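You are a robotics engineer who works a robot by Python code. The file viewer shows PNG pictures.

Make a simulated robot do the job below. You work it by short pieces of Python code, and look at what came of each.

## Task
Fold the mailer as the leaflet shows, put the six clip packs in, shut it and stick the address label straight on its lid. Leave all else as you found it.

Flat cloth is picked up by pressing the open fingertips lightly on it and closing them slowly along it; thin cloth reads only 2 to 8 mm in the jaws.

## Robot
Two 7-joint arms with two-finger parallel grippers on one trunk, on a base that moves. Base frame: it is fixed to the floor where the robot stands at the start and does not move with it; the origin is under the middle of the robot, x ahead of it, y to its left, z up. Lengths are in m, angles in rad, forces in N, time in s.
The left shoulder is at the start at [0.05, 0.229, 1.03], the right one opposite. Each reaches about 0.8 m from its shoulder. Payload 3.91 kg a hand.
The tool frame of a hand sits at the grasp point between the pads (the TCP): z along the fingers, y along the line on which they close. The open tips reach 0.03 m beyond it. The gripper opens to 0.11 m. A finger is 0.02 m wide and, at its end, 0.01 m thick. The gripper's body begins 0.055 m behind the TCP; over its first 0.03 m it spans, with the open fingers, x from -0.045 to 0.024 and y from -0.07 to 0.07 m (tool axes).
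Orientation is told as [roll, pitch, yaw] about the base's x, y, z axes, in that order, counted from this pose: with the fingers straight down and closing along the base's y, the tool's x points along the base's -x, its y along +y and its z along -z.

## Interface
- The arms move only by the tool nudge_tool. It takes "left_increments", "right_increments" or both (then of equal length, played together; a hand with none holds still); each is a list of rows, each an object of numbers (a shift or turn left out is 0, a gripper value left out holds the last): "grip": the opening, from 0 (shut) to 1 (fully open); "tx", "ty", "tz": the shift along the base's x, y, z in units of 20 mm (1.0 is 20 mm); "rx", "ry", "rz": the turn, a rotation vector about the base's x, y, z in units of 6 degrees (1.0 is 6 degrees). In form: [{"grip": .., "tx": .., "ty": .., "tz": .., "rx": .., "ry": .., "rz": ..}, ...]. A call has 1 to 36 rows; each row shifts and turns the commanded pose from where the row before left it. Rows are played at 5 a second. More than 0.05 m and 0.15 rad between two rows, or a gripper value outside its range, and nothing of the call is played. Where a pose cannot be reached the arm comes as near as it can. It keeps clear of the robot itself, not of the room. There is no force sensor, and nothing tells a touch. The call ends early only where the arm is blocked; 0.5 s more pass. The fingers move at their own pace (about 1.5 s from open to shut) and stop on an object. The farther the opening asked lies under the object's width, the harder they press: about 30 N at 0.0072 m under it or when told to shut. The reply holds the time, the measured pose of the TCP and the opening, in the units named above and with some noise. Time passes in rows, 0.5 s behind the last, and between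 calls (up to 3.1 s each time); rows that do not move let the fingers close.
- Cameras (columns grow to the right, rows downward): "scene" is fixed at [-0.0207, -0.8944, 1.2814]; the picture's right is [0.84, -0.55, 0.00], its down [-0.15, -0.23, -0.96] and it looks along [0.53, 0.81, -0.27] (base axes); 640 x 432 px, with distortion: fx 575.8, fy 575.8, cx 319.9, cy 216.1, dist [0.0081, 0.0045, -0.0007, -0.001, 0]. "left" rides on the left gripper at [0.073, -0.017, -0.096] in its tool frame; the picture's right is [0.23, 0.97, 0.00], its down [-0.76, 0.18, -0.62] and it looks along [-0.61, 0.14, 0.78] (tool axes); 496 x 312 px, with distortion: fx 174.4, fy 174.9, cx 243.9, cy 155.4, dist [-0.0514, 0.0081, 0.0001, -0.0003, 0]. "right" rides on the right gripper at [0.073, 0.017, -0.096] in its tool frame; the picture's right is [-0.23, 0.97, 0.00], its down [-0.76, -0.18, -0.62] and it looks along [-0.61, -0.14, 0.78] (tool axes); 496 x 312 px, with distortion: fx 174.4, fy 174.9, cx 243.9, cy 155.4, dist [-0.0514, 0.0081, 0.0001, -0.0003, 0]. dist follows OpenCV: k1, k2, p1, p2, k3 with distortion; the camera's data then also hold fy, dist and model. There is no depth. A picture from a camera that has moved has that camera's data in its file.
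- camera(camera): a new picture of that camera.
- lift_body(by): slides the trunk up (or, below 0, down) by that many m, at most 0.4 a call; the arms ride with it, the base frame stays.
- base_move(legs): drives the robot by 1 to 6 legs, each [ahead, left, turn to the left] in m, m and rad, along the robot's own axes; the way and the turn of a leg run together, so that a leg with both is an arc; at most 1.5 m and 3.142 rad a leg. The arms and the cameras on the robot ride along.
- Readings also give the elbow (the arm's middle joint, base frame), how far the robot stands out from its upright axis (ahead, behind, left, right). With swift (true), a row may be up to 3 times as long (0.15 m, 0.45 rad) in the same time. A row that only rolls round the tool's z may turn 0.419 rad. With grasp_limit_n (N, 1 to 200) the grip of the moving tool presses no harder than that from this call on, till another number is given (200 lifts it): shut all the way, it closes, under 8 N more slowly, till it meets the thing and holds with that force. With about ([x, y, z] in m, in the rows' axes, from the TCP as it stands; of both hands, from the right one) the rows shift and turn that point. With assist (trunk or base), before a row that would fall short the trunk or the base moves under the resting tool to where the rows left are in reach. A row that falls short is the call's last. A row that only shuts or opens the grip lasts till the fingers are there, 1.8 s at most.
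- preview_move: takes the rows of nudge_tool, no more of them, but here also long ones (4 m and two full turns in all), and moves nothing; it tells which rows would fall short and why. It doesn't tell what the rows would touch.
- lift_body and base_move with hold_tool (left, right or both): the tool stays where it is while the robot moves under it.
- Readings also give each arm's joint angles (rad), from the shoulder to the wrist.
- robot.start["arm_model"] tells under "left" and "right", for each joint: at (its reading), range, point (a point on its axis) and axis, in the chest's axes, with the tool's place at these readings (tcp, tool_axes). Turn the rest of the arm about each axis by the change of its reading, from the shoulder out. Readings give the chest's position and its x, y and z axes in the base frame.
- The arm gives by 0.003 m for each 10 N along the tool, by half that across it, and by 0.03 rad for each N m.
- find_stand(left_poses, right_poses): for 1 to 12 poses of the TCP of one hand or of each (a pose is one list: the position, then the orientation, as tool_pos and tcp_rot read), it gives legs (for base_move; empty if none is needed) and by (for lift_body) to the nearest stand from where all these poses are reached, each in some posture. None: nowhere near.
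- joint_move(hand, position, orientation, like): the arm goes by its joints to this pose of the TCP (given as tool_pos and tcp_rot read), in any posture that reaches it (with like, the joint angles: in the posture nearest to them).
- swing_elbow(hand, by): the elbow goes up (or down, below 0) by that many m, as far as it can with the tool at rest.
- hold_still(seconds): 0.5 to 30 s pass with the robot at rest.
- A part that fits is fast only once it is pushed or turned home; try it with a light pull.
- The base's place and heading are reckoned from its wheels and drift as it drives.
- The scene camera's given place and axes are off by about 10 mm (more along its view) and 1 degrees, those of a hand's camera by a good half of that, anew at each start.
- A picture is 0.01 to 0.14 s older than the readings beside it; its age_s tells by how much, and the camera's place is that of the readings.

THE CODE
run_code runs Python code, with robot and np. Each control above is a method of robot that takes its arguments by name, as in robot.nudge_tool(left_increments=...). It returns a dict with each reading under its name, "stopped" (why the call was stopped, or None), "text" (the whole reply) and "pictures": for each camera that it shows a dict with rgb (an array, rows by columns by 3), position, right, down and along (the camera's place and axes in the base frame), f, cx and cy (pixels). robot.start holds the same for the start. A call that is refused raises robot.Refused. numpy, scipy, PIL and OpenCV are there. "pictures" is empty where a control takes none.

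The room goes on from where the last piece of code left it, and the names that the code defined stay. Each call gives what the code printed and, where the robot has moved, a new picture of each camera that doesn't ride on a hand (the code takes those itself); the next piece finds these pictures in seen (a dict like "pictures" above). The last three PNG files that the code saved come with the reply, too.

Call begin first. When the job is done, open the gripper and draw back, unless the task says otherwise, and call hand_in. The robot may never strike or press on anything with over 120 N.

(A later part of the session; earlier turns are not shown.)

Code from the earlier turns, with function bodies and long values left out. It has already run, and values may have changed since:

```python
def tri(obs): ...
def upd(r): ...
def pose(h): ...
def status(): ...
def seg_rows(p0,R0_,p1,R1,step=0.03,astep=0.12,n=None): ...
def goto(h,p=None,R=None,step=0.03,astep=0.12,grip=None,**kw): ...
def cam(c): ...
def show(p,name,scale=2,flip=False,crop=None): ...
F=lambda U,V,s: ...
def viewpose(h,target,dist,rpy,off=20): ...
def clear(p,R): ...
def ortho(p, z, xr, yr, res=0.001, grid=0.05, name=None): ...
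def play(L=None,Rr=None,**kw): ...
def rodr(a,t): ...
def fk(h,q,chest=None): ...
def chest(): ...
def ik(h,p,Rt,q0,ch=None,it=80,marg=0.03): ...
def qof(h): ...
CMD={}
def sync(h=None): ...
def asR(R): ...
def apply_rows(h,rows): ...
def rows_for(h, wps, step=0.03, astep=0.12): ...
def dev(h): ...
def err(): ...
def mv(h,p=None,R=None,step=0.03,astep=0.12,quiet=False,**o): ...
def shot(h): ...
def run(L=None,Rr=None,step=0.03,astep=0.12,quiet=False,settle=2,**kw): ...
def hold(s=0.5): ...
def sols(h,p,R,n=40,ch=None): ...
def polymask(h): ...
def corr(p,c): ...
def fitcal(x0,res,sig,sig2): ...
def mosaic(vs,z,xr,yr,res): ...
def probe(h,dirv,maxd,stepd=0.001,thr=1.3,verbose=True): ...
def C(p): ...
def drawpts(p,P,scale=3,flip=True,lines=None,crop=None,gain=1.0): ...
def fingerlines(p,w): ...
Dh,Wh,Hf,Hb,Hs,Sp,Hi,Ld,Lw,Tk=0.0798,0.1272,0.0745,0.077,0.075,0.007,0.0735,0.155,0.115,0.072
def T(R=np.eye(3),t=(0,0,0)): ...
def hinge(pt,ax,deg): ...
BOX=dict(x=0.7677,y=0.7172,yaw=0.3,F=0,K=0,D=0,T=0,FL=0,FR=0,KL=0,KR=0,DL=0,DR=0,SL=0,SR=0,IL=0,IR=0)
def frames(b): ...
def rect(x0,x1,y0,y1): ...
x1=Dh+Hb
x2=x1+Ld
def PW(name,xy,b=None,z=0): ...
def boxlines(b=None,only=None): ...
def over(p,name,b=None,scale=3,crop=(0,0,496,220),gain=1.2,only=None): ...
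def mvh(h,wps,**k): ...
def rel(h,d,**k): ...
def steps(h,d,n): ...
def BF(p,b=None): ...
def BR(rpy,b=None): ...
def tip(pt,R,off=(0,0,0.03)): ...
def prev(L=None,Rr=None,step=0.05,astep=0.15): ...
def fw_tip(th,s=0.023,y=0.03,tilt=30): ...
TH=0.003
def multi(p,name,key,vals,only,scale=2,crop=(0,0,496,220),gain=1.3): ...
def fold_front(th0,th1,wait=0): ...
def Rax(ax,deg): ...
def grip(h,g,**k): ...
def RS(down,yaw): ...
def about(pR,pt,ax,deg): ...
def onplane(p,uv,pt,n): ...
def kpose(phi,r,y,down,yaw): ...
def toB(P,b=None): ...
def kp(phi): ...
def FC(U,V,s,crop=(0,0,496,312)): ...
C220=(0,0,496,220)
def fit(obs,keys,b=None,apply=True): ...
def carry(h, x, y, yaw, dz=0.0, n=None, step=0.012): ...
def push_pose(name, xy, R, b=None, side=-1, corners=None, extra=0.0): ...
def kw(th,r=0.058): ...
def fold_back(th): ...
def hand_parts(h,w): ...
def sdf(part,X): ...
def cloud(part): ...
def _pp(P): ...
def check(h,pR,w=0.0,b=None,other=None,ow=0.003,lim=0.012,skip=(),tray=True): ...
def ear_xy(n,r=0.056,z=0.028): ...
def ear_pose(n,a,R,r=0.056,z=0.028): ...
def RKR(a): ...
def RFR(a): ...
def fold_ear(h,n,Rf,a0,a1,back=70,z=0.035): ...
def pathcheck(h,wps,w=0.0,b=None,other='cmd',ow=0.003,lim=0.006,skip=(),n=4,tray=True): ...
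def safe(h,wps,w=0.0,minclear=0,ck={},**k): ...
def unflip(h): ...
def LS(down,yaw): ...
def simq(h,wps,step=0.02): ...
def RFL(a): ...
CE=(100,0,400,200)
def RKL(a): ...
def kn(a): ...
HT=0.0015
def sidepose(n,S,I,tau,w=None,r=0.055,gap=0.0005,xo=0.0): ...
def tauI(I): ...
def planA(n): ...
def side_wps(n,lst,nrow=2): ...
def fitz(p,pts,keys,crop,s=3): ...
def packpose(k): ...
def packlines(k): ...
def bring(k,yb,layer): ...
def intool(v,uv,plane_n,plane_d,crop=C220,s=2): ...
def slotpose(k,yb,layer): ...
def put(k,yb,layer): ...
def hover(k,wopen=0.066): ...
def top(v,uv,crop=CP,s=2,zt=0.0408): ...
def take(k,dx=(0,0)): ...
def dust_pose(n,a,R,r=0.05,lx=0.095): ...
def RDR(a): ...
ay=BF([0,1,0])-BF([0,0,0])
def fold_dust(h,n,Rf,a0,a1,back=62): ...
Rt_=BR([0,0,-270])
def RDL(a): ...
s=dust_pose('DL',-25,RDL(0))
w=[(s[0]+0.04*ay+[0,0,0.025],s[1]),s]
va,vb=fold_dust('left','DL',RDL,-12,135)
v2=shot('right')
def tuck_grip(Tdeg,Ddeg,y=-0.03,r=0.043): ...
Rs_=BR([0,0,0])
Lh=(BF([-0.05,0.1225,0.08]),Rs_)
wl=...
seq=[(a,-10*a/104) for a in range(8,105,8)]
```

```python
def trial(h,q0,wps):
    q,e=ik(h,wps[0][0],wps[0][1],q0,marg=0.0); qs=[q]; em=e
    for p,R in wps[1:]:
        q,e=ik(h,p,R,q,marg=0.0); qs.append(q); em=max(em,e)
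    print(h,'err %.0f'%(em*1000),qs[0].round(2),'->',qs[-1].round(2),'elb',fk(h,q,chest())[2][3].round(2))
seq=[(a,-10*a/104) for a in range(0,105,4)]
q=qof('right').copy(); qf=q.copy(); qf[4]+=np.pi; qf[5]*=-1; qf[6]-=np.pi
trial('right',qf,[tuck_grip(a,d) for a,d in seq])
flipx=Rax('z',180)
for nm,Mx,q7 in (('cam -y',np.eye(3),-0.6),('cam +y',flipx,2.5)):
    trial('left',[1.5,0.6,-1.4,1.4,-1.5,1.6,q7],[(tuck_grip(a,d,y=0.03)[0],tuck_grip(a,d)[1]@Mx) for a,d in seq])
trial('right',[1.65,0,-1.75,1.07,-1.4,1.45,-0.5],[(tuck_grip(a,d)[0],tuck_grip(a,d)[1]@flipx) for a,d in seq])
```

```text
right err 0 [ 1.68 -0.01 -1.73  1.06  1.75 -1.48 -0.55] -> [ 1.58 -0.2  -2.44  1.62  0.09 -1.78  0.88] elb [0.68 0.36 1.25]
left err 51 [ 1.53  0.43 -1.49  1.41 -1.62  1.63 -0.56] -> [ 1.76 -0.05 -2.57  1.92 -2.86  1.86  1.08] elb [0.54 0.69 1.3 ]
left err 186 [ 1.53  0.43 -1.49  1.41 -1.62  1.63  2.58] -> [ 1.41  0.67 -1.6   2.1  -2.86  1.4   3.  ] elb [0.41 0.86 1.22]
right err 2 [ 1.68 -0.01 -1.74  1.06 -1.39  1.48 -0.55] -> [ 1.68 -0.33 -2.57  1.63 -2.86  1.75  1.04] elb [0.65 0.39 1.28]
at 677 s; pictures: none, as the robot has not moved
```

```python
grip('right',0.4)
mvh('right',[(BF([0.083,-0.03,0.37]),None,dict(step=0.02)),([0.75,0.42,1.22],None)],quiet=True)
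r=unflip('right')
safe('left',wl[:-1],w=0.033,quiet=True)
v1=shot('left'); over(v1,'a.png',scale=2,only=['SL','PL','IL','F','DL'])
mvh('right',[(BF([0.083,-0.03,0.36]),Rt_)])
v2=shot('right'); over(v2,'b.png',scale=2,crop=(0,0,496,250),only=['D','T','DL','DR','K','B'])
```

```text
right width 0.044
like [ 1.946   0.618  -1.587   1.726   1.9076 -1.719  -0.4656]
left [0.6379 0.7791 0.9962] [ -0.5  45.6 118.1] w 0.0001 q [1.066, 1.089, -1.314, 1.571, -1.028, 1.028, -1.297] elb [0.2789, 0.8969, 1.1907]
right [0.7497 0.4208 1.2202] [ -0.1   0.2 114.6] w 0.044 q [1.902, 0.611, -1.538, 1.726, 1.876, -1.749, -0.452] elb [0.7225, 0.128, 1.3528]
t 686.1 stopped None base [0.2937, 0.3689, 0.402] chest [0.2933, 0.3689, 1.2645]
L [0.5787 0.6983 0.9434] dev [1.6 1.  0.4] [-0.1  0.   0.1] w 0.033 | R [0.7597 0.6131 1.1627] dev [-1.9 -1.  -0.3] [-0.2 -0.1 -0.2] w 0.044 |  elbL y 0.8837
at 692 s; pictures: scene, a.png, b.png
```

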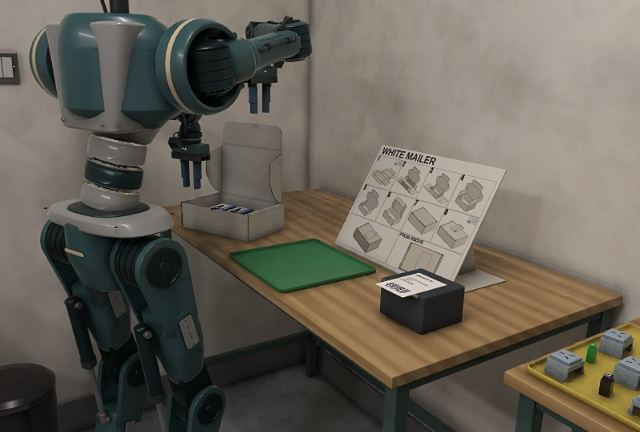

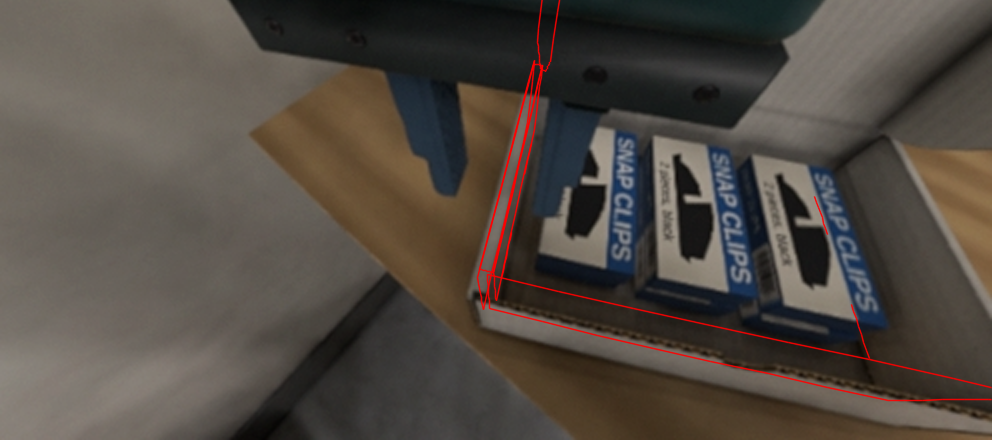

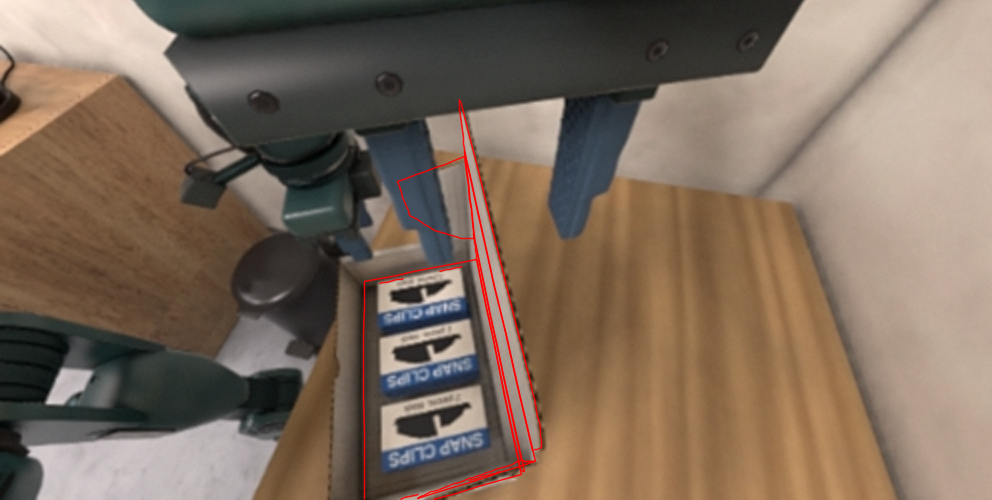

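```python
C250=(0,0,496,250)
obs=[(v1,FC(476,297,2,C220),'F',(-Dh-Hf,.123),-HT),(v1,FC(750,362,2,C220),'F',(-Dh-Hf+.003,0),-HT),(v1,FC(482,328,2,C220),'B',(-Dh-.0015,Wh),-TH),(v1,FC(888,137,2,C220),'K',(Dh+Hb,-.123),-HT),
     (v2,FC(342,260,2,C250),'F',(-Dh-Hf,.123),-HT),(v2,FC(338,358,2,C250),'F',(-Dh-Hf+.003,0),-HT)]
b=fit(obs,['x','y','yaw'],apply=False); b2=fit(obs[:4],['x','y','yaw'],apply=False); print(BOX)
over(v1,'a.png',b,scale=2,only=['SL','F','K','SR']); over(v2,'b.png',b,scale=2,crop=C250,only=['SL','F','K','SR','D'])
```

```text
{'x': 0.664, 'y': 0.6033, 'yaw': 24.2} res px [1.1 1.9 2.5 4.  2.5 4.6]
{'x': 0.6636, 'y': 0.6026, 'yaw': 24.3} res px [1.5 1.3 2.2 3.8]
{'x': 0.6736057875452364, 'y': 0.6067990991641035, 'yaw': 24.610817422801897, 'F': 91, 'K': 90, 'D': 0, 'T': 0, 'FL': 90, 'FR': 90, 'KL': 90, 'KR': 90, 'DL': 86, 'DR': 88, 'SL': 90, 'SR': 90, 'IL': 180, 'IR': 180}
at 692 s; pictures: a.png, b.png
```

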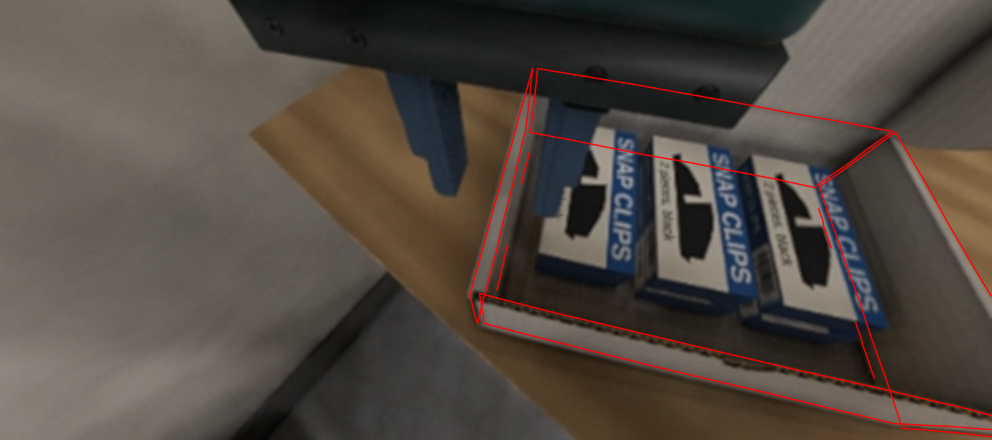

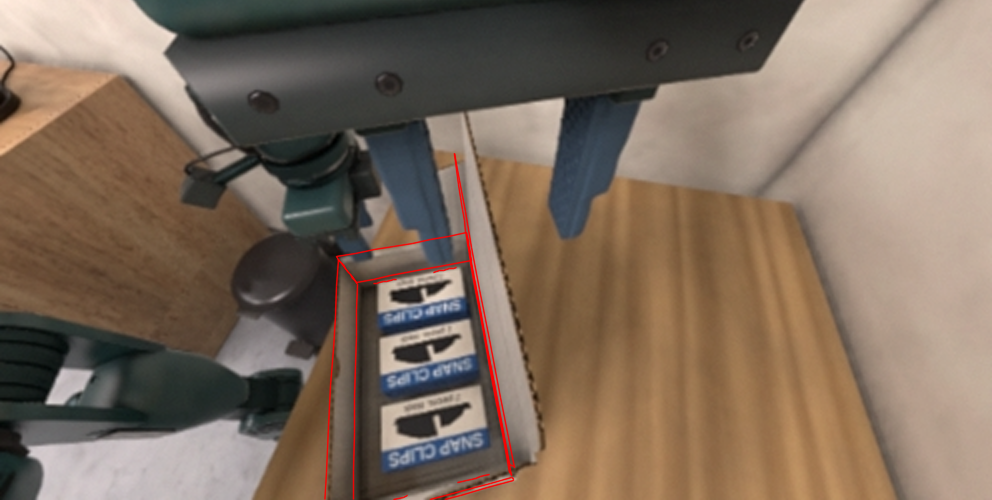

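```python
BOX.update(x=0.6655,y=0.604,yaw=24.3,D=-3)
Rs_=BR([0,0,0]); Rt_=BR([0,0,-270])
ay=BF([0,1,0])-BF([0,0,0]); ax_=BF([1,0,0])-BF([0,0,0])
safe('left',[(BF([-0.048,0.123,0.14]),Rs_),(BF([-0.048,0.123,0.08]),Rs_,dict(step=0.015))],w=0.03,quiet=True); grip('left',0)
g=tuck_grip(0,-3)
mvh('right',[(g[0]+[0,0,0.08],g[1]),g+(dict(step=0.02),)],quiet=True); grip('right',0)
seq=[(a,-3-7*a/104) for a in range(4,105,4)]
mvh('right',[tuck_grip(a,d) for a,d in seq[:13]],astep=0.08)
v2=shot('right'); over(v2,'a.png',dict(BOX,T=seq[12][0],D=seq[12][1]),scale=2,crop=C250,only=['T','D','DL'])
mvh('right',[tuck_grip(a,d) for a,d in seq[13:]],astep=0.08); status()
v2=shot('right'); over(v2,'b.png',dict(BOX,T=104,D=-10),scale=2,crop=C250,only=['T','D','DL'])
```

```text
left width 0.0087
right width 0.0024
L [0.5722 0.6965 0.8826] dev [ 1.1  0.2 -0.4] [-0.2 -0.6  0.2] w 0.0087 | R [0.74   0.6044 1.0662] dev [ 0.4 -0.1  1. ] [-0.3  0.6  0.3] w 0.0024 |  elbL y 0.8757
L [0.5721 0.6966 0.8829] dev [ 1.   0.3 -0.1] [-0.1 -0.5  0.1] w 0.0087 | R [0.7354 0.6032 1.0311] dev [-0.5  0.3 -0. ] [-0.1  0.6  0.3] w 0.0024 |  elbL y 0.8789
left [0.5721 0.6966 0.8829] [-0.3 -0.5 24.4] w 0.0087 q [1.154, 0.845, -1.684, 1.92, -2.0, 1.269, -1.96] elb [0.3482, 0.8789, 1.1698]
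right [0.7354 0.6032 1.0311] [-93.4  -0.2 114.6] w 0.0024 q [1.508, -0.127, -2.339, 1.656, -0.021, -1.812, 0.759] elb [0.6894, 0.3454, 1.2241]
t 703.5 stopped None base [0.2937, 0.3689, 0.402] chest [0.2943, 0.3683, 1.2589]
at 704 s; pictures: scene, a.png, b.png
```

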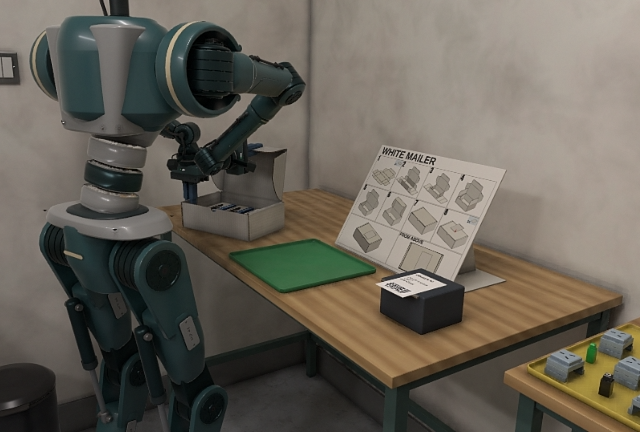

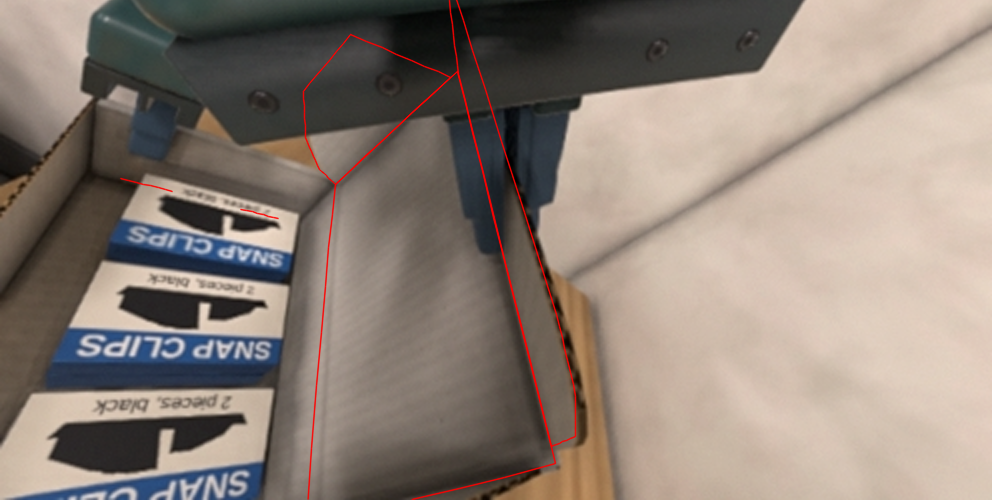

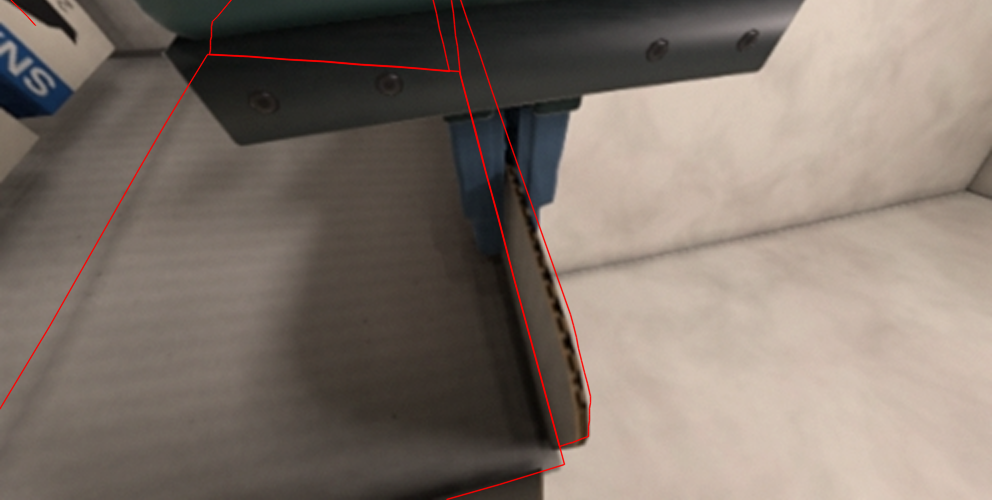

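```python
mvh('right',[tuck_grip(a,-10+ (104-a)/44*8) for a in range(100,59,-4)],quiet=True)
grip('right',0.35)
BOX.update(T=60,D=-2)
R_=CMD['right'][1]
mvh('right',[(CMD['right'][0]-R_[:,2]*0.085,None,dict(step=0.02)),(BF([-0.01,-0.14,0.35]),BR([0,0,-270]))],quiet=True)
v2=shot('right'); over(v2,'a.png',scale=2,crop=C250,only=['T','D','DL','DR','F']); status()
```

```text
right width 0.0384
left [0.5723 0.697  0.8828] [-0.3  0.3 24.4] w 0.0087 q [1.148, 0.836, -1.686, 1.906, -1.99, 1.271, -1.967] elb [0.3516, 0.8758, 1.1675]
right [0.7144 0.4722 1.1548] [ -0.2  -0.2 114.5] w 0.0384 q [1.679, 0.469, -1.436, 1.773, 1.702, -1.724, -0.276] elb [0.7403, 0.1757, 1.2968]
t 710.5 stopped None base [0.2937, 0.3689, 0.402] chest [0.2945, 0.3679, 1.2607]
at 711 s; pictures: scene, a.png
```

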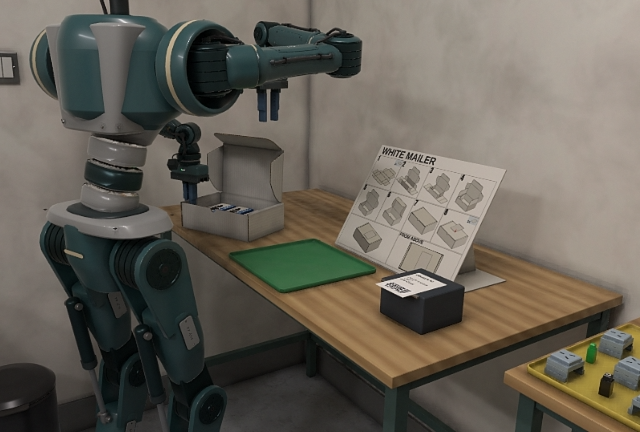

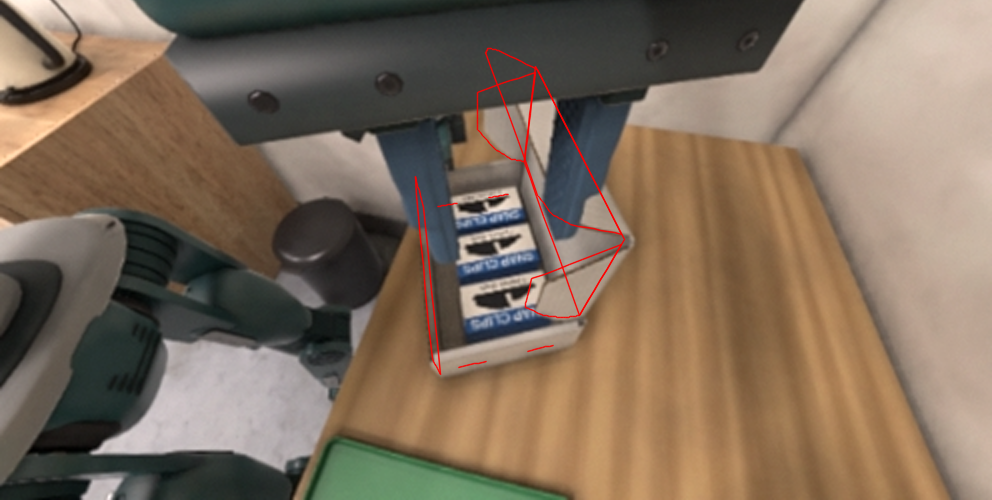

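```python
carry('left',0.675,0.615,15,step=0.006)
ay=BF([0,1,0])-BF([0,0,0]); ax_=BF([1,0,0])-BF([0,0,0])
def RA(be): return Rax('z',BOX['yaw'])@RS(np.interp(be,[0,25,50,92],[78,72,60,45]),np.interp(be,[0,25,50,92],[30,32,35,35]))
def Apose(be,d=0.062,y=-0.065,extra=0.0): return push_pose('D',(x1+d,y),RA(be),dict(BOX,D=90-be),extra=extra-0.001)
RBs=BR([0,-35,0])
Bstop=push_pose('F',(-Dh-0.035,0.0),RBs,extra=-0.0015)
for be in (105,92,75,60,50): print(be,check('right',Apose(be),b=dict(BOX,D=90-min(be,92)),other=Bstop),check('left',Bstop,b=dict(BOX,D=90-min(be,92))))
RBt=BR([0,-25,0])
def Bpose(be,Tt,r=0.047,y=0.035): return push_pose('T',(x2+r,y),RBt,dict(BOX,D=90-be,T=Tt),extra=-0.001)
for be,Tt in ((35,60),(35,80),(34,108),(28,108),(22,106)): print(be,Tt,check('left',Bpose(be,Tt),b=dict(BOX,D=90-be,T=Tt),other=Apose(be)),toB(Bpose(be,Tt)[0]))
wl=[(CMD['left'][0]+[0,0,0.065],None),(BF([-0.12,0.10,0.15]),BR([0,-20,0]),dict(grip=0)),(Bstop[0]-0.025*ax_+[0,0,0.02],RBs),Bstop]
print(pathcheck('left',wl[1:],w=0.02)); simq('left',wl+[Bpose(35,60),Bpose(22,106)])
s=Apose(108)
wr=[(BF([0.03,-0.21,0.33]),BR([0,0,10]),dict(grip=0)),(BF([0.08,-0.22,0.27]),Rax('z',BOX['yaw'])@RS(70,25)),(s[0]-0.08*ay+[0,0,0.015],s[1]),s]
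print(pathcheck('right',wr,lim=0.015)); simq('right',wr+[Apose(be) for be in (75,50,25,0)])
```

```text
L [0.5982 0.7235 0.8823] dev [ 1.4  2.1 -0.7] [-0.1 -0.  -0.1] w 0.0087 | R [0.7142 0.4726 1.1544] dev [0.2 0.3 1.4] [ 0.2 -0.2  0.2] w 0.0384 |  elbL y 0.8789
105 {} {}
92 {'body-D': 7, 'body-DR': 7} {}
75 {'body-DR': 12} {}
60 {} {}
50 {} {}
35 60 {} [-0.1041  0.035   0.1769]
35 80 {} [-0.0982  0.035   0.165 ]
34 108 {} [-0.0851  0.035   0.1488]
28 108 {} [-0.0895  0.035   0.1327]
22 106 {} [-0.0936  0.035   0.1168]
[(0, 0.25, {'f1t-SL': -3, 'f1t-PL': -1})]
[ 1.29  0.87 -1.63  1.9  -1.83  1.38 -2.22] e0 elb [0.35 0.89 1.2 ] wr [0.6  0.72 1.14]
[ 1.18  1.05 -1.71  2.38 -2.4   1.29 -1.82] e0 elb [0.29 0.9  1.19] wr [0.47 0.66 1.13]
[ 1.49  0.29 -2.49  2.26 -2.86  1.35 -0.8 ] e0 elb [0.5  0.78 1.22] wr [0.44 0.55 1.04]
[ 1.48  0.27 -2.49  2.15 -2.86  1.25 -0.81] e0 elb [0.5  0.78 1.22] wr [0.46 0.56 1.02]
[ 1.96  0.47 -2.45  2.39 -2.37  1.   -1.09] e0 elb [0.45 0.82 1.35] wr [0.49 0.6  1.15]
[ 1.77  0.42 -2.49  2.25 -2.54  0.99 -1.04] e0 elb [0.47 0.82 1.3 ] wr [0.5  0.6  1.09]
[]
[ 1.68  0.64 -1.52  1.79  1.69 -1.67  1.12] e0 elb [0.73 0.12 1.29] wr [0.76 0.42 1.32]
[ 1.52  0.72 -1.52  1.55  1.83 -1.41  2.07] e0 elb [0.73 0.1  1.25] wr [0.85 0.37 1.25]
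[ 1.24  0.35 -1.41  0.75  2.11 -1.48  1.38] e0 elb [0.72 0.21 1.17] wr [0.94 0.4  1.1 ]
[ 1.25  0.07 -1.42  0.44  2.1  -1.47  1.34] e0 elb [0.7  0.29 1.16] wr [0.92 0.48 1.09]
[ 1.26  0.28 -1.48  0.97  2.01 -1.3   1.64] e0 elb [0.72 0.23 1.17] wr [0.87 0.48 1.11]
[ 1.31  0.33 -1.59  1.22  1.87 -1.2   1.87] e0 elb [0.73 0.21 1.18] wr [0.82 0.49 1.12]
[ 1.37  0.3  -1.72  1.38  1.68 -1.14  2.17] e0 elb [0.73 0.22 1.2 ] wr [0.77 0.51 1.12]
[ 1.37  0.25 -1.8   1.4   1.58 -1.12  2.32] e0 elb [0.73 0.24 1.19] wr [0.74 0.52 1.1 ]
at 712 s; pictures: scene
```

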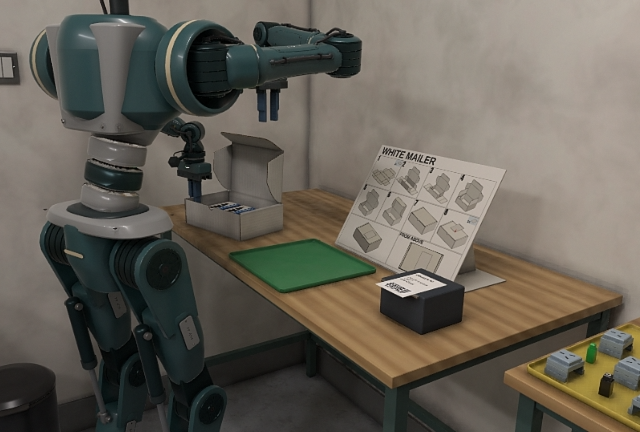

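```python
RBs=BR([0,-38,-30]); Bstop=push_pose('F',(-Dh-0.033,0.0),RBs,extra=-0.002)
print([check('left',Bstop,b=dict(BOX,D=90-be)) for be in (90,60,50)])
wl=[(CMD['left'][0]+[0,0,0.07],None),(BF([-0.12,0.10,0.15]),BR([0,-20,-15]),dict(grip=0)),(Bstop[0]-0.02*ax_+[0,0,0.04],RBs),(Bstop[0]-0.012*ax_,RBs)]
simq('left',wl)
s=Apose(104)
wr=[(BF([0.03,-0.21,0.33]),BR([0,0,10]),dict(grip=0)),(BF([0.09,-0.19,0.29]),Rax('z',BOX['yaw'])@RS(70,25)),(BF([0.145,-0.125,0.23]),Rax('z',BOX['yaw'])@RS(58,30)),s]
print(pathcheck('right',wr,lim=0.015)); simq('right',wr[1:])
grip('left',0.28); mvh('left',wl,quiet=True)
safe('right',wr); status()
v1=shot('left'); over(v1,'a.png',scale=2,only=['F','B','DL','DR','D'])
v2=shot('right'); over(v2,'b.png',scale=2,crop=C250,only=['K','D','DR','SR'])
```

```text
[{}, {}, {}]
[ 1.3   0.88 -1.62  1.91 -1.82  1.39 -2.22] e0 elb [0.35 0.89 1.2 ] wr [0.6  0.72 1.14]
[ 1.19  1.11 -1.71  2.37 -2.34  1.17 -2.13] e0 elb [0.28 0.9  1.2 ] wr [0.47 0.68 1.13]
[-0.19  0.57 -0.56  2.32 -2.86  1.16 -3.  ] e2 elb [0.16 0.73 0.99] wr [0.43 0.62 1.05]
[-0.17  0.58 -0.61  2.19 -2.86  1.02 -3.  ] e5 elb [0.16 0.73 1.  ] wr [0.44 0.63 1.01]
[(3, 1.0, {'body-DR': 15})]
[ 1.6   0.62 -1.57  1.46  1.89 -1.41  2.09] e0 elb [0.74 0.13 1.27] wr [0.85 0.41 1.27]
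[ 1.43  0.31 -1.51  0.88  2.01 -1.41  1.69] e0 elb [0.73 0.22 1.22] wr [0.92 0.46 1.19]
[ 1.25  0.11 -1.44  0.52  2.12 -1.44  1.37] e0 elb [0.71 0.28 1.16] wr [0.92 0.48 1.09]
left width 0.0304
NOTE ['left hand out of reach, approached as far as the arm can: row 12 (row 12: joint 5, 7 at its end (1 is at the shoulder); short by 0.021 m and 0.0 rad)']
left [0.5476 0.5913 0.9006] [ -0.4 -38.3 -15.2] w 0.0 q [-0.194, 0.564, -0.56, 2.314, -2.861, 1.147, -3.011] elb [0.1573, 0.7267, 0.9948]
right [0.7142 0.4725 1.1543] [ -0.3  -0.1 114.5] w 0.0384 q [1.677, 0.469, -1.438, 1.775, 1.698, -1.723, -0.274] elb [0.7378, 0.1737, 1.296]
t 716.6 stopped None base [0.2937, 0.3689, 0.402] chest [0.2953, 0.3692, 1.2607]
Traceback (most recent call last):
  File "code113", line 9, in <module>
    grip('left',0.28); mvh('left',wl,quiet=True)
                       ~~~^^^^^^^^^^^^^^^^^^^^^^
  File "code25", line 2, in mvh
    def mvh(h,wps,**k): return run(wps if h=='left' else None,wps if h=='right' else None,**k)
                               ~~~^^^^^^^^^^^^^^^^^^^^^^^^^^^^^^^^^^^^^^^^^^^^^^^^^^^^^^^^^^^^
  File "code17", line 10, in run
    sync(); status(); raise RuntimeError('move fell short / blocked')
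                      ^^^^^^^^^^^^^^^^^^^^^^^^^^^^^^^^^^^^^^^^^^^^^^^
RuntimeError: move fell short / blocked
at 717 s; pictures: scene
```

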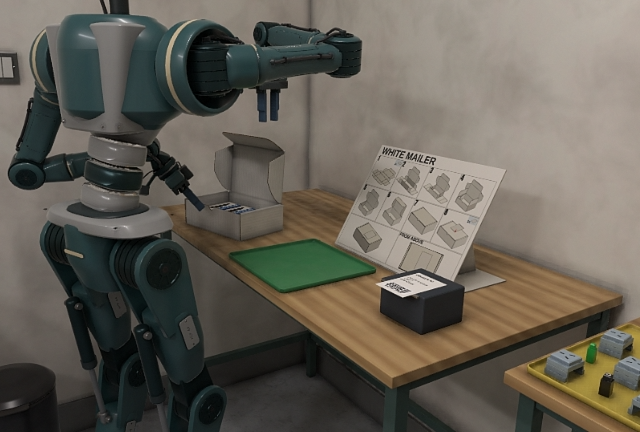

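```python
RBs=BR([0,-22,0]); Bstop=push_pose('F',(-Dh-0.033,0.0),RBs,extra=-0.002)
print([check('left',Bstop,b=dict(BOX,D=90-be)) for be in (90,60,55,50)])
wl=[(Bstop[0]-0.02*ax_+[0,0,0.03],RBs),(Bstop[0]-0.012*ax_,RBs)]
simq('left',wl); safe('left',wl)
safe('right',wr); status()
v1=shot('left'); over(v1,'a.png',scale=2,only=['F','B','DL','DR','D'])
v2=shot('right'); over(v2,'b.png',scale=2,crop=C250,only=['K','D','DR','SR'])
```

```text
[{}, {}, {}, {}]
[ 1.08  0.64 -1.84  2.23 -2.63  1.41 -1.51] e0 elb [0.39 0.84 1.13] wr [0.49 0.56 1.07]
[ 1.04  0.62 -1.87  2.14 -2.68  1.34 -1.52] e0 elb [0.39 0.84 1.12] wr [0.49 0.57 1.04]
NOTE ['left hand out of reach, approached as far as the arm can: row 1 (row 1: joint 5, 7 at its end (1 is at the shoulder); short by 0.003 m and 0.087 rad)']
left [0.547  0.5918 0.8981] [ -0.8 -37.6 -14.4] w 0.0 q [-0.19, 0.56, -0.56, 2.314, -2.861, 1.161, -3.0] elb [0.1591, 0.7303, 0.9951]
right [0.714  0.4725 1.1543] [ -0.3  -0.1 114.5] w 0.0384 q [1.677, 0.469, -1.438, 1.777, 1.698, -1.723, -0.274] elb [0.7378, 0.1737, 1.296]
t 717.0 stopped None base [0.2937, 0.3689, 0.402] chest [0.2953, 0.3692, 1.2607]
Traceback (most recent call last):
  File "code114", line 5, in <module>
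    simq('left',wl); safe('left',wl)
                     ~~~~^^^^^^^^^^^
  File "code56", line 16, in safe
    return mvh(h,wps,**k)
  File "code25", line 2, in mvh
    def mvh(h,wps,**k): return run(wps if h=='left' else None,wps if h=='right' else None,**k)
                               ~~~^^^^^^^^^^^^^^^^^^^^^^^^^^^^^^^^^^^^^^^^^^^^^^^^^^^^^^^^^^^^
  File "code17", line 10, in run
    sync(); status(); raise RuntimeError('move fell short / blocked')
                      ^^^^^^^^^^^^^^^^^^^^^^^^^^^^^^^^^^^^^^^^^^^^^^^
RuntimeError: move fell short / blocked
at 717 s; pictures: scene
```

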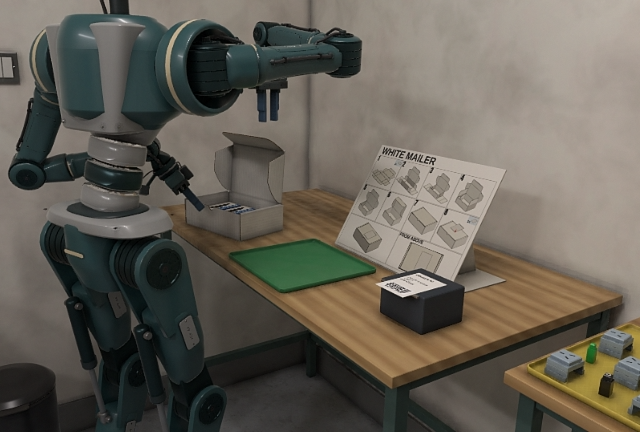

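```python
mvh('left',[([0.535,0.65,0.94],[0,-28,0]),([0.53,0.68,0.95],[0,-18,15])],quiet=True); status()
r=upd(robot.swing_elbow(hand='left',by=0.12)); status()
wl=[(Bstop[0]-0.02*ax_+[0,0,0.05],RBs),(Bstop[0]-0.012*ax_,RBs)]
simq('left',wl); prev(L=wl)
```

```text
left [0.5295 0.6812 0.9503] [ -0.1 -18.3  15.2] w 0.0 q [0.202, 0.77, -0.614, 2.374, -2.581, 1.71, -2.34] elb [0.2278, 0.8145, 1.0415]
right [0.7138 0.4715 1.1547] [ -0.3  -0.1 114.5] w 0.0384 q [1.676, 0.469, -1.44, 1.777, 1.695, -1.721, -0.274] elb [0.737, 0.1779, 1.2952]
t 718.7 stopped None base [0.2937, 0.3689, 0.402] chest [0.294, 0.3693, 1.264]
left [0.5299 0.6813 0.9501] [ -0.1 -18.3  15.1] w 0.0 q [0.915, 1.052, -1.414, 2.379, -2.393, 1.393, -1.929] elb [0.2757, 0.8925, 1.1581]
right [0.714  0.4714 1.1547] [ -0.3  -0.1 114.5] w 0.0384 q [1.679, 0.469, -1.438, 1.775, 1.7, -1.724, -0.274] elb [0.7355, 0.1759, 1.2933]
t 720.4 stopped None base [0.2937, 0.3689, 0.402] chest [0.294, 0.3707, 1.2611]
[ 0.83  0.66 -1.53  2.27 -2.67  1.57 -1.71] e0 elb [0.36 0.84 1.09] wr [0.49 0.56 1.09]
[ 0.77  0.64 -1.58  2.13 -2.75  1.44 -1.73] e0 elb [0.35 0.83 1.07] wr [0.49 0.57 1.04]
every row is in reach
at 720 s; pictures: scene
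```

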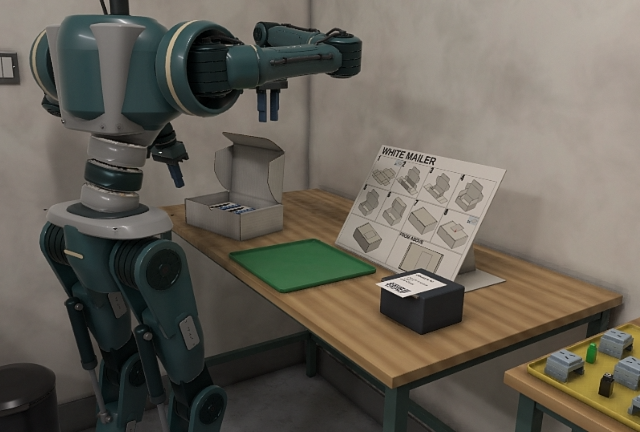

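```python
safe('left',wl)
safe('right',wr); status()
v1=shot('left'); over(v1,'a.png',scale=2,only=['F','B','DL','DR','D'])
v2=shot('right'); over(v2,'b.png',scale=2,crop=C250,only=['K','D','DR','SR'])
```

```text
L [0.5608 0.5851 0.8621] dev [-2.   0.2 -2. ] [ 0.  -0.2  0.1] w 0.0 | R [0.7139 0.4715 1.1548] dev [-0.1 -1.   0.5] [0. 0. 0.] w 0.0384 |  elbL y 0.8263
L [0.5613 0.5846 0.8634] dev [-1.5 -0.3 -0.7] [ 0.  -0.2  0.1] w 0.0 | R [0.8154 0.5675 0.9575] dev [-0.1  0.1  0.2] [-0.   0.5 -0.2] w 0.0001 |  elbL y 0.8281
left [0.5613 0.5846 0.8634] [  0.  -22.2  15.1] w 0.0 q [0.763, 0.651, -1.588, 2.126, -2.77, 1.422, -1.721] elb [0.3489, 0.8281, 1.0763]
right [0.8154 0.5675 0.9575] [ -0.5  45.4 -40.6] w 0.0001 q [1.227, 0.082, -1.36, 0.476, 2.044, -1.47, 1.365] elb [0.7045, 0.2873, 1.1621]
t 729.2 stopped None base [0.2937, 0.3689, 0.402] chest [0.2937, 0.3679, 1.2647]
at 729 s; pictures: scene, a.png, b.png
```

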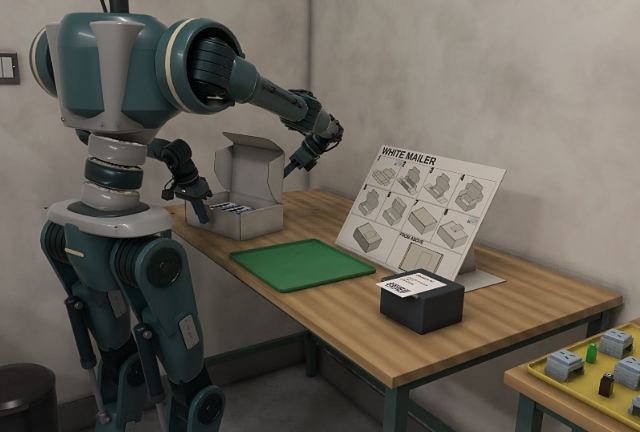

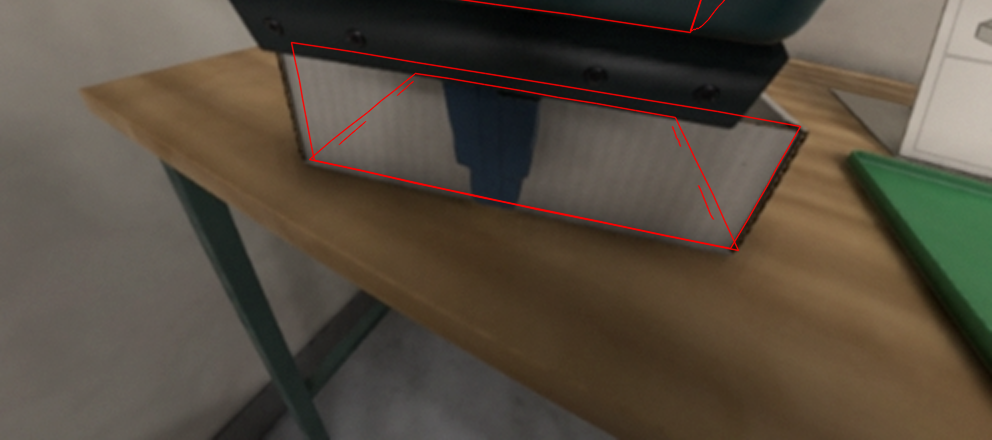

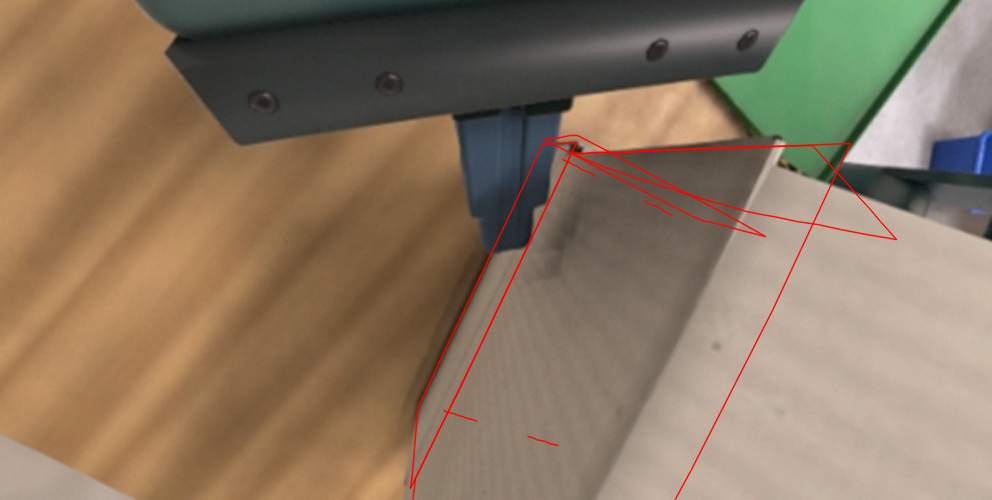

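```python
status()
print(BOX)
import inspect
pl=shot('left'); pr=shot('right'); ps=shot('scene')
over(pl,'l.png',BOX,2); over(pr,'r.png',BOX,2); show(ps,'s.png',2,False)
```

```text
left [0.5613 0.5846 0.8634] [  0.  -22.2  15.1] w 0.0 q [0.763, 0.651, -1.588, 2.126, -2.77, 1.422, -1.721] elb [0.3489, 0.8281, 1.0763]
right [0.8154 0.5675 0.9575] [ -0.5  45.4 -40.6] w 0.0001 q [1.227, 0.082, -1.36, 0.476, 2.044, -1.47, 1.365] elb [0.7045, 0.2873, 1.1621]
t 729.2 stopped None base [0.2937, 0.3689, 0.402] chest [0.2937, 0.3679, 1.2647]
{'x': 0.675, 'y': 0.615, 'yaw': 15, 'F': 91, 'K': 90, 'D': -2, 'T': 60, 'FL': 90, 'FR': 90, 'KL': 90, 'KR': 90, 'DL': 86, 'DR': 88, 'SL': 90, 'SR': 90, 'IL': 180, 'IR': 180}
at 729 s; pictures: l.png, r.png, s.png
```

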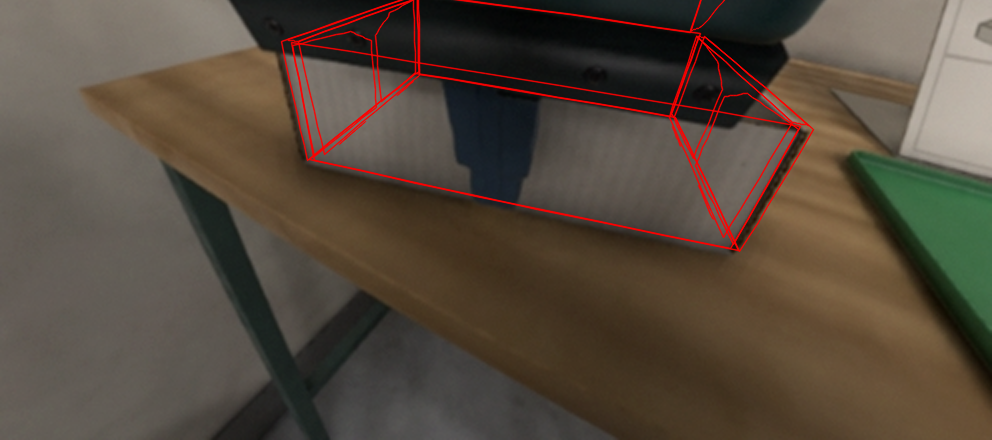

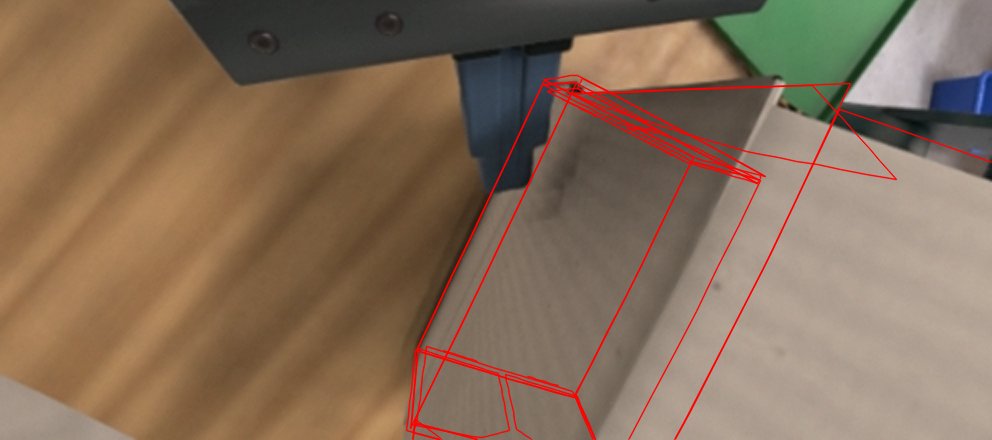

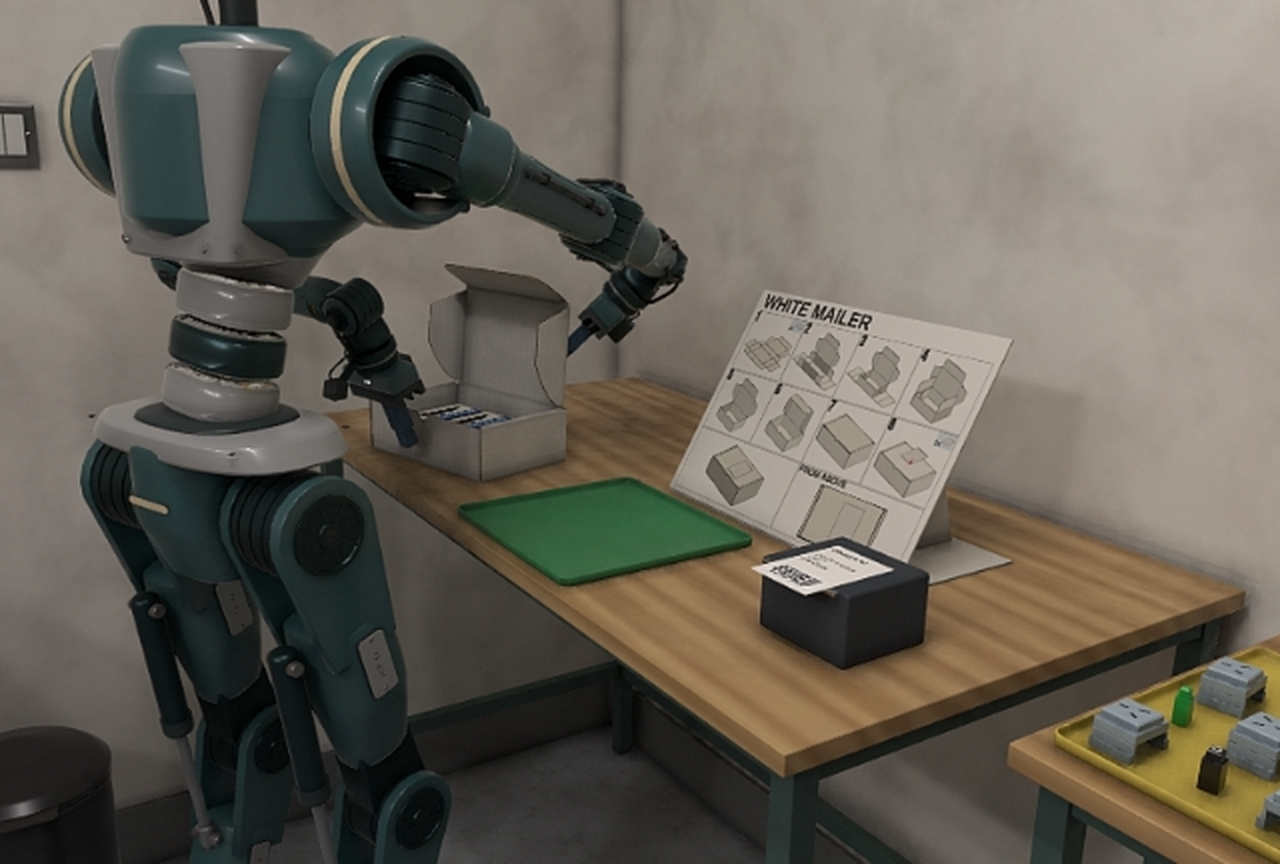

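```python
for be in [104,90,70,55,45,35,22,10,0]:
    p,R=Apose(be); print(be,toB(p).round(3),toB(p+R@[0,0,0.03]).round(3),(Rax('z',-15)@R)[:,2].round(2),check('right',(p,R),b=dict(BOX,D=90-be),other=Bstop if be>50 else None))
```

```text
104 [ 0.123 -0.082  0.154] [ 0.111 -0.065  0.133] [-0.41  0.58 -0.71] {'body-D': 0, 'body-DR': -1}
90 [ 0.107 -0.082  0.16 ] [ 0.095 -0.065  0.139] [-0.4   0.57 -0.72] {'body-D': 8, 'body-DR': 7}
70 [ 0.082 -0.08   0.164] [ 0.071 -0.065  0.14 ] [-0.35  0.49 -0.8 ] {}
55 [ 0.063 -0.078  0.16 ] [ 0.053 -0.065  0.134] [-0.3   0.43 -0.85] {}
45 [ 0.051 -0.076  0.154] [ 0.043 -0.065  0.128] [-0.26  0.38 -0.89] {}
35 [ 0.04  -0.075  0.147] [ 0.034 -0.065  0.12 ] [-0.21  0.32 -0.92] {}
22 [ 0.03  -0.073  0.136] [ 0.025 -0.065  0.108] [-0.16  0.25 -0.95] {}
10 [ 0.024 -0.071  0.124] [ 0.02  -0.065  0.095] [-0.13  0.21 -0.97] {}
0 [ 0.021 -0.07   0.112] [ 0.018 -0.065  0.083] [-0.1   0.18 -0.98] {}
at 729 s; pictures: none, as the robot has not moved
```

```python
mvh('left',[(Bstop[0]-0.003*ax_,Bstop[1])],step=0.006)
mvh('right',[Apose(b) for b in (98,92,86,80,75)],step=0.006)
BOX['D']=15
pl=shot('left'); pr=shot('right'); ps=shot('scene')
over(pl,'l.png',BOX,2); over(pr,'r.png',BOX,2); show(ps,'s.png',6,False,(160,110,360,260))
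```

```text
L [0.5704 0.5884 0.8651] dev [-1.   1.1  1. ] [-0.1 -0.1  0.1] w 0.0 | R [0.8157 0.5675 0.9576] dev [0.2 0.1 0.3] [-0.1  0.4 -0.2] w 0.0001 |  elbL y 0.8277
L [0.5703 0.5884 0.865 ] dev [-1.1  1.1  0.9] [-0.1 -0.1  0.1] w 0.0 | R [0.7835 0.5601 0.9662] dev [ 2.5 -0.  -0.7] [-0.2 -0.2 -0.1] w 0.0001 |  elbL y 0.8277
at 733 s; pictures: scene, l.png, r.png, s.png
```

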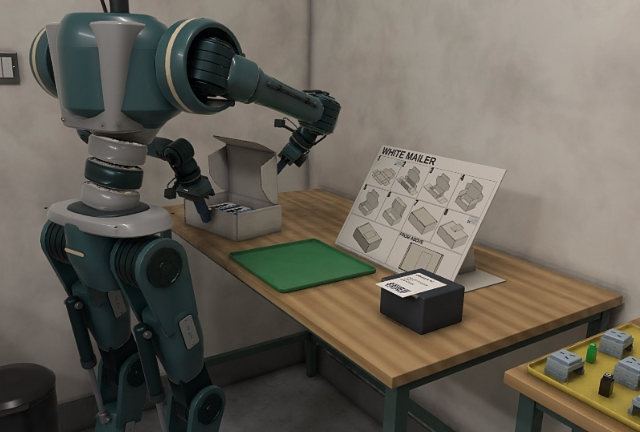

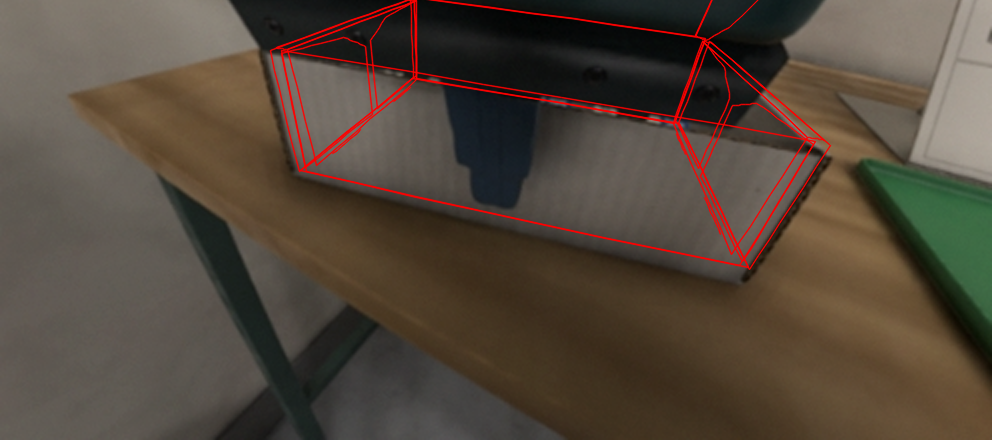

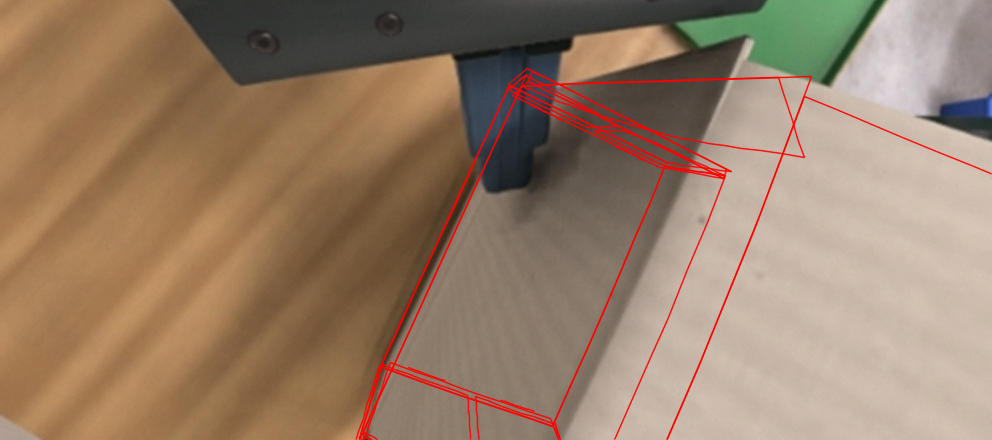

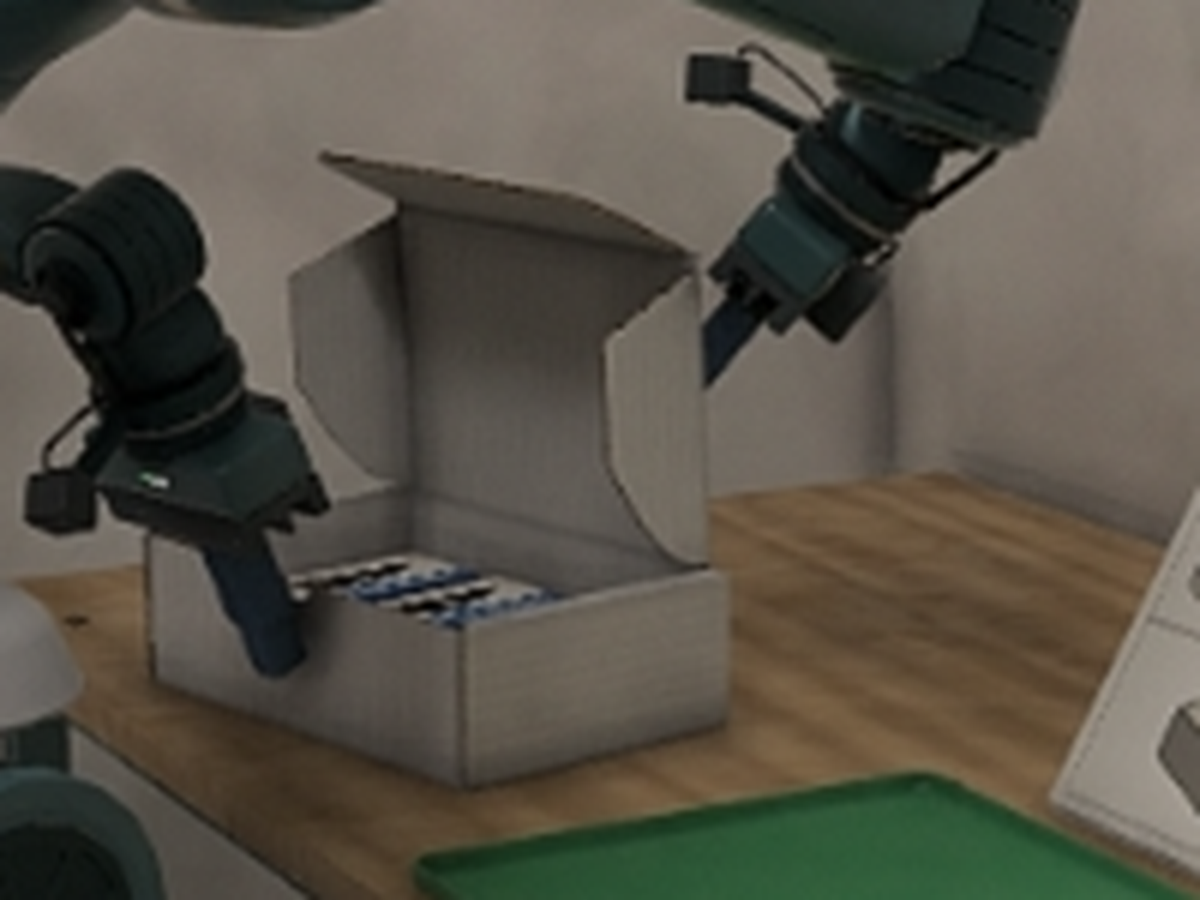

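```python
over(pl,'l.png',BOX,3,crop=(50,0,400,220),only=['F']); show(pr,'r.png',2,True)
obs=[(pl,FC(297,176,2,C220),'F',(-0.0798,0.1272),-0.003),(pl,FC(743,284,2,C220),'F',(-0.0798,-0.1272),-0.003),(pl,FC(830,157,2,C220),'F',(-0.1543,-0.1272),-0.003)]
b=fit(obs,['x','y','yaw'],apply=False)
over(pl,'l2.png',b,3,crop=(50,0,400,220),only=['F'])
print(toB(pose('left')[0]+pose('left')[1]@[0,0,0.03]))
```

```text
{'x': 0.6714, 'y': 0.6154, 'yaw': 12.9} res px [3.  1.9 0.9]
[-0.0968  0.0014  0.0342]
at 733 s; pictures: l.png, r.png, l2.png
```

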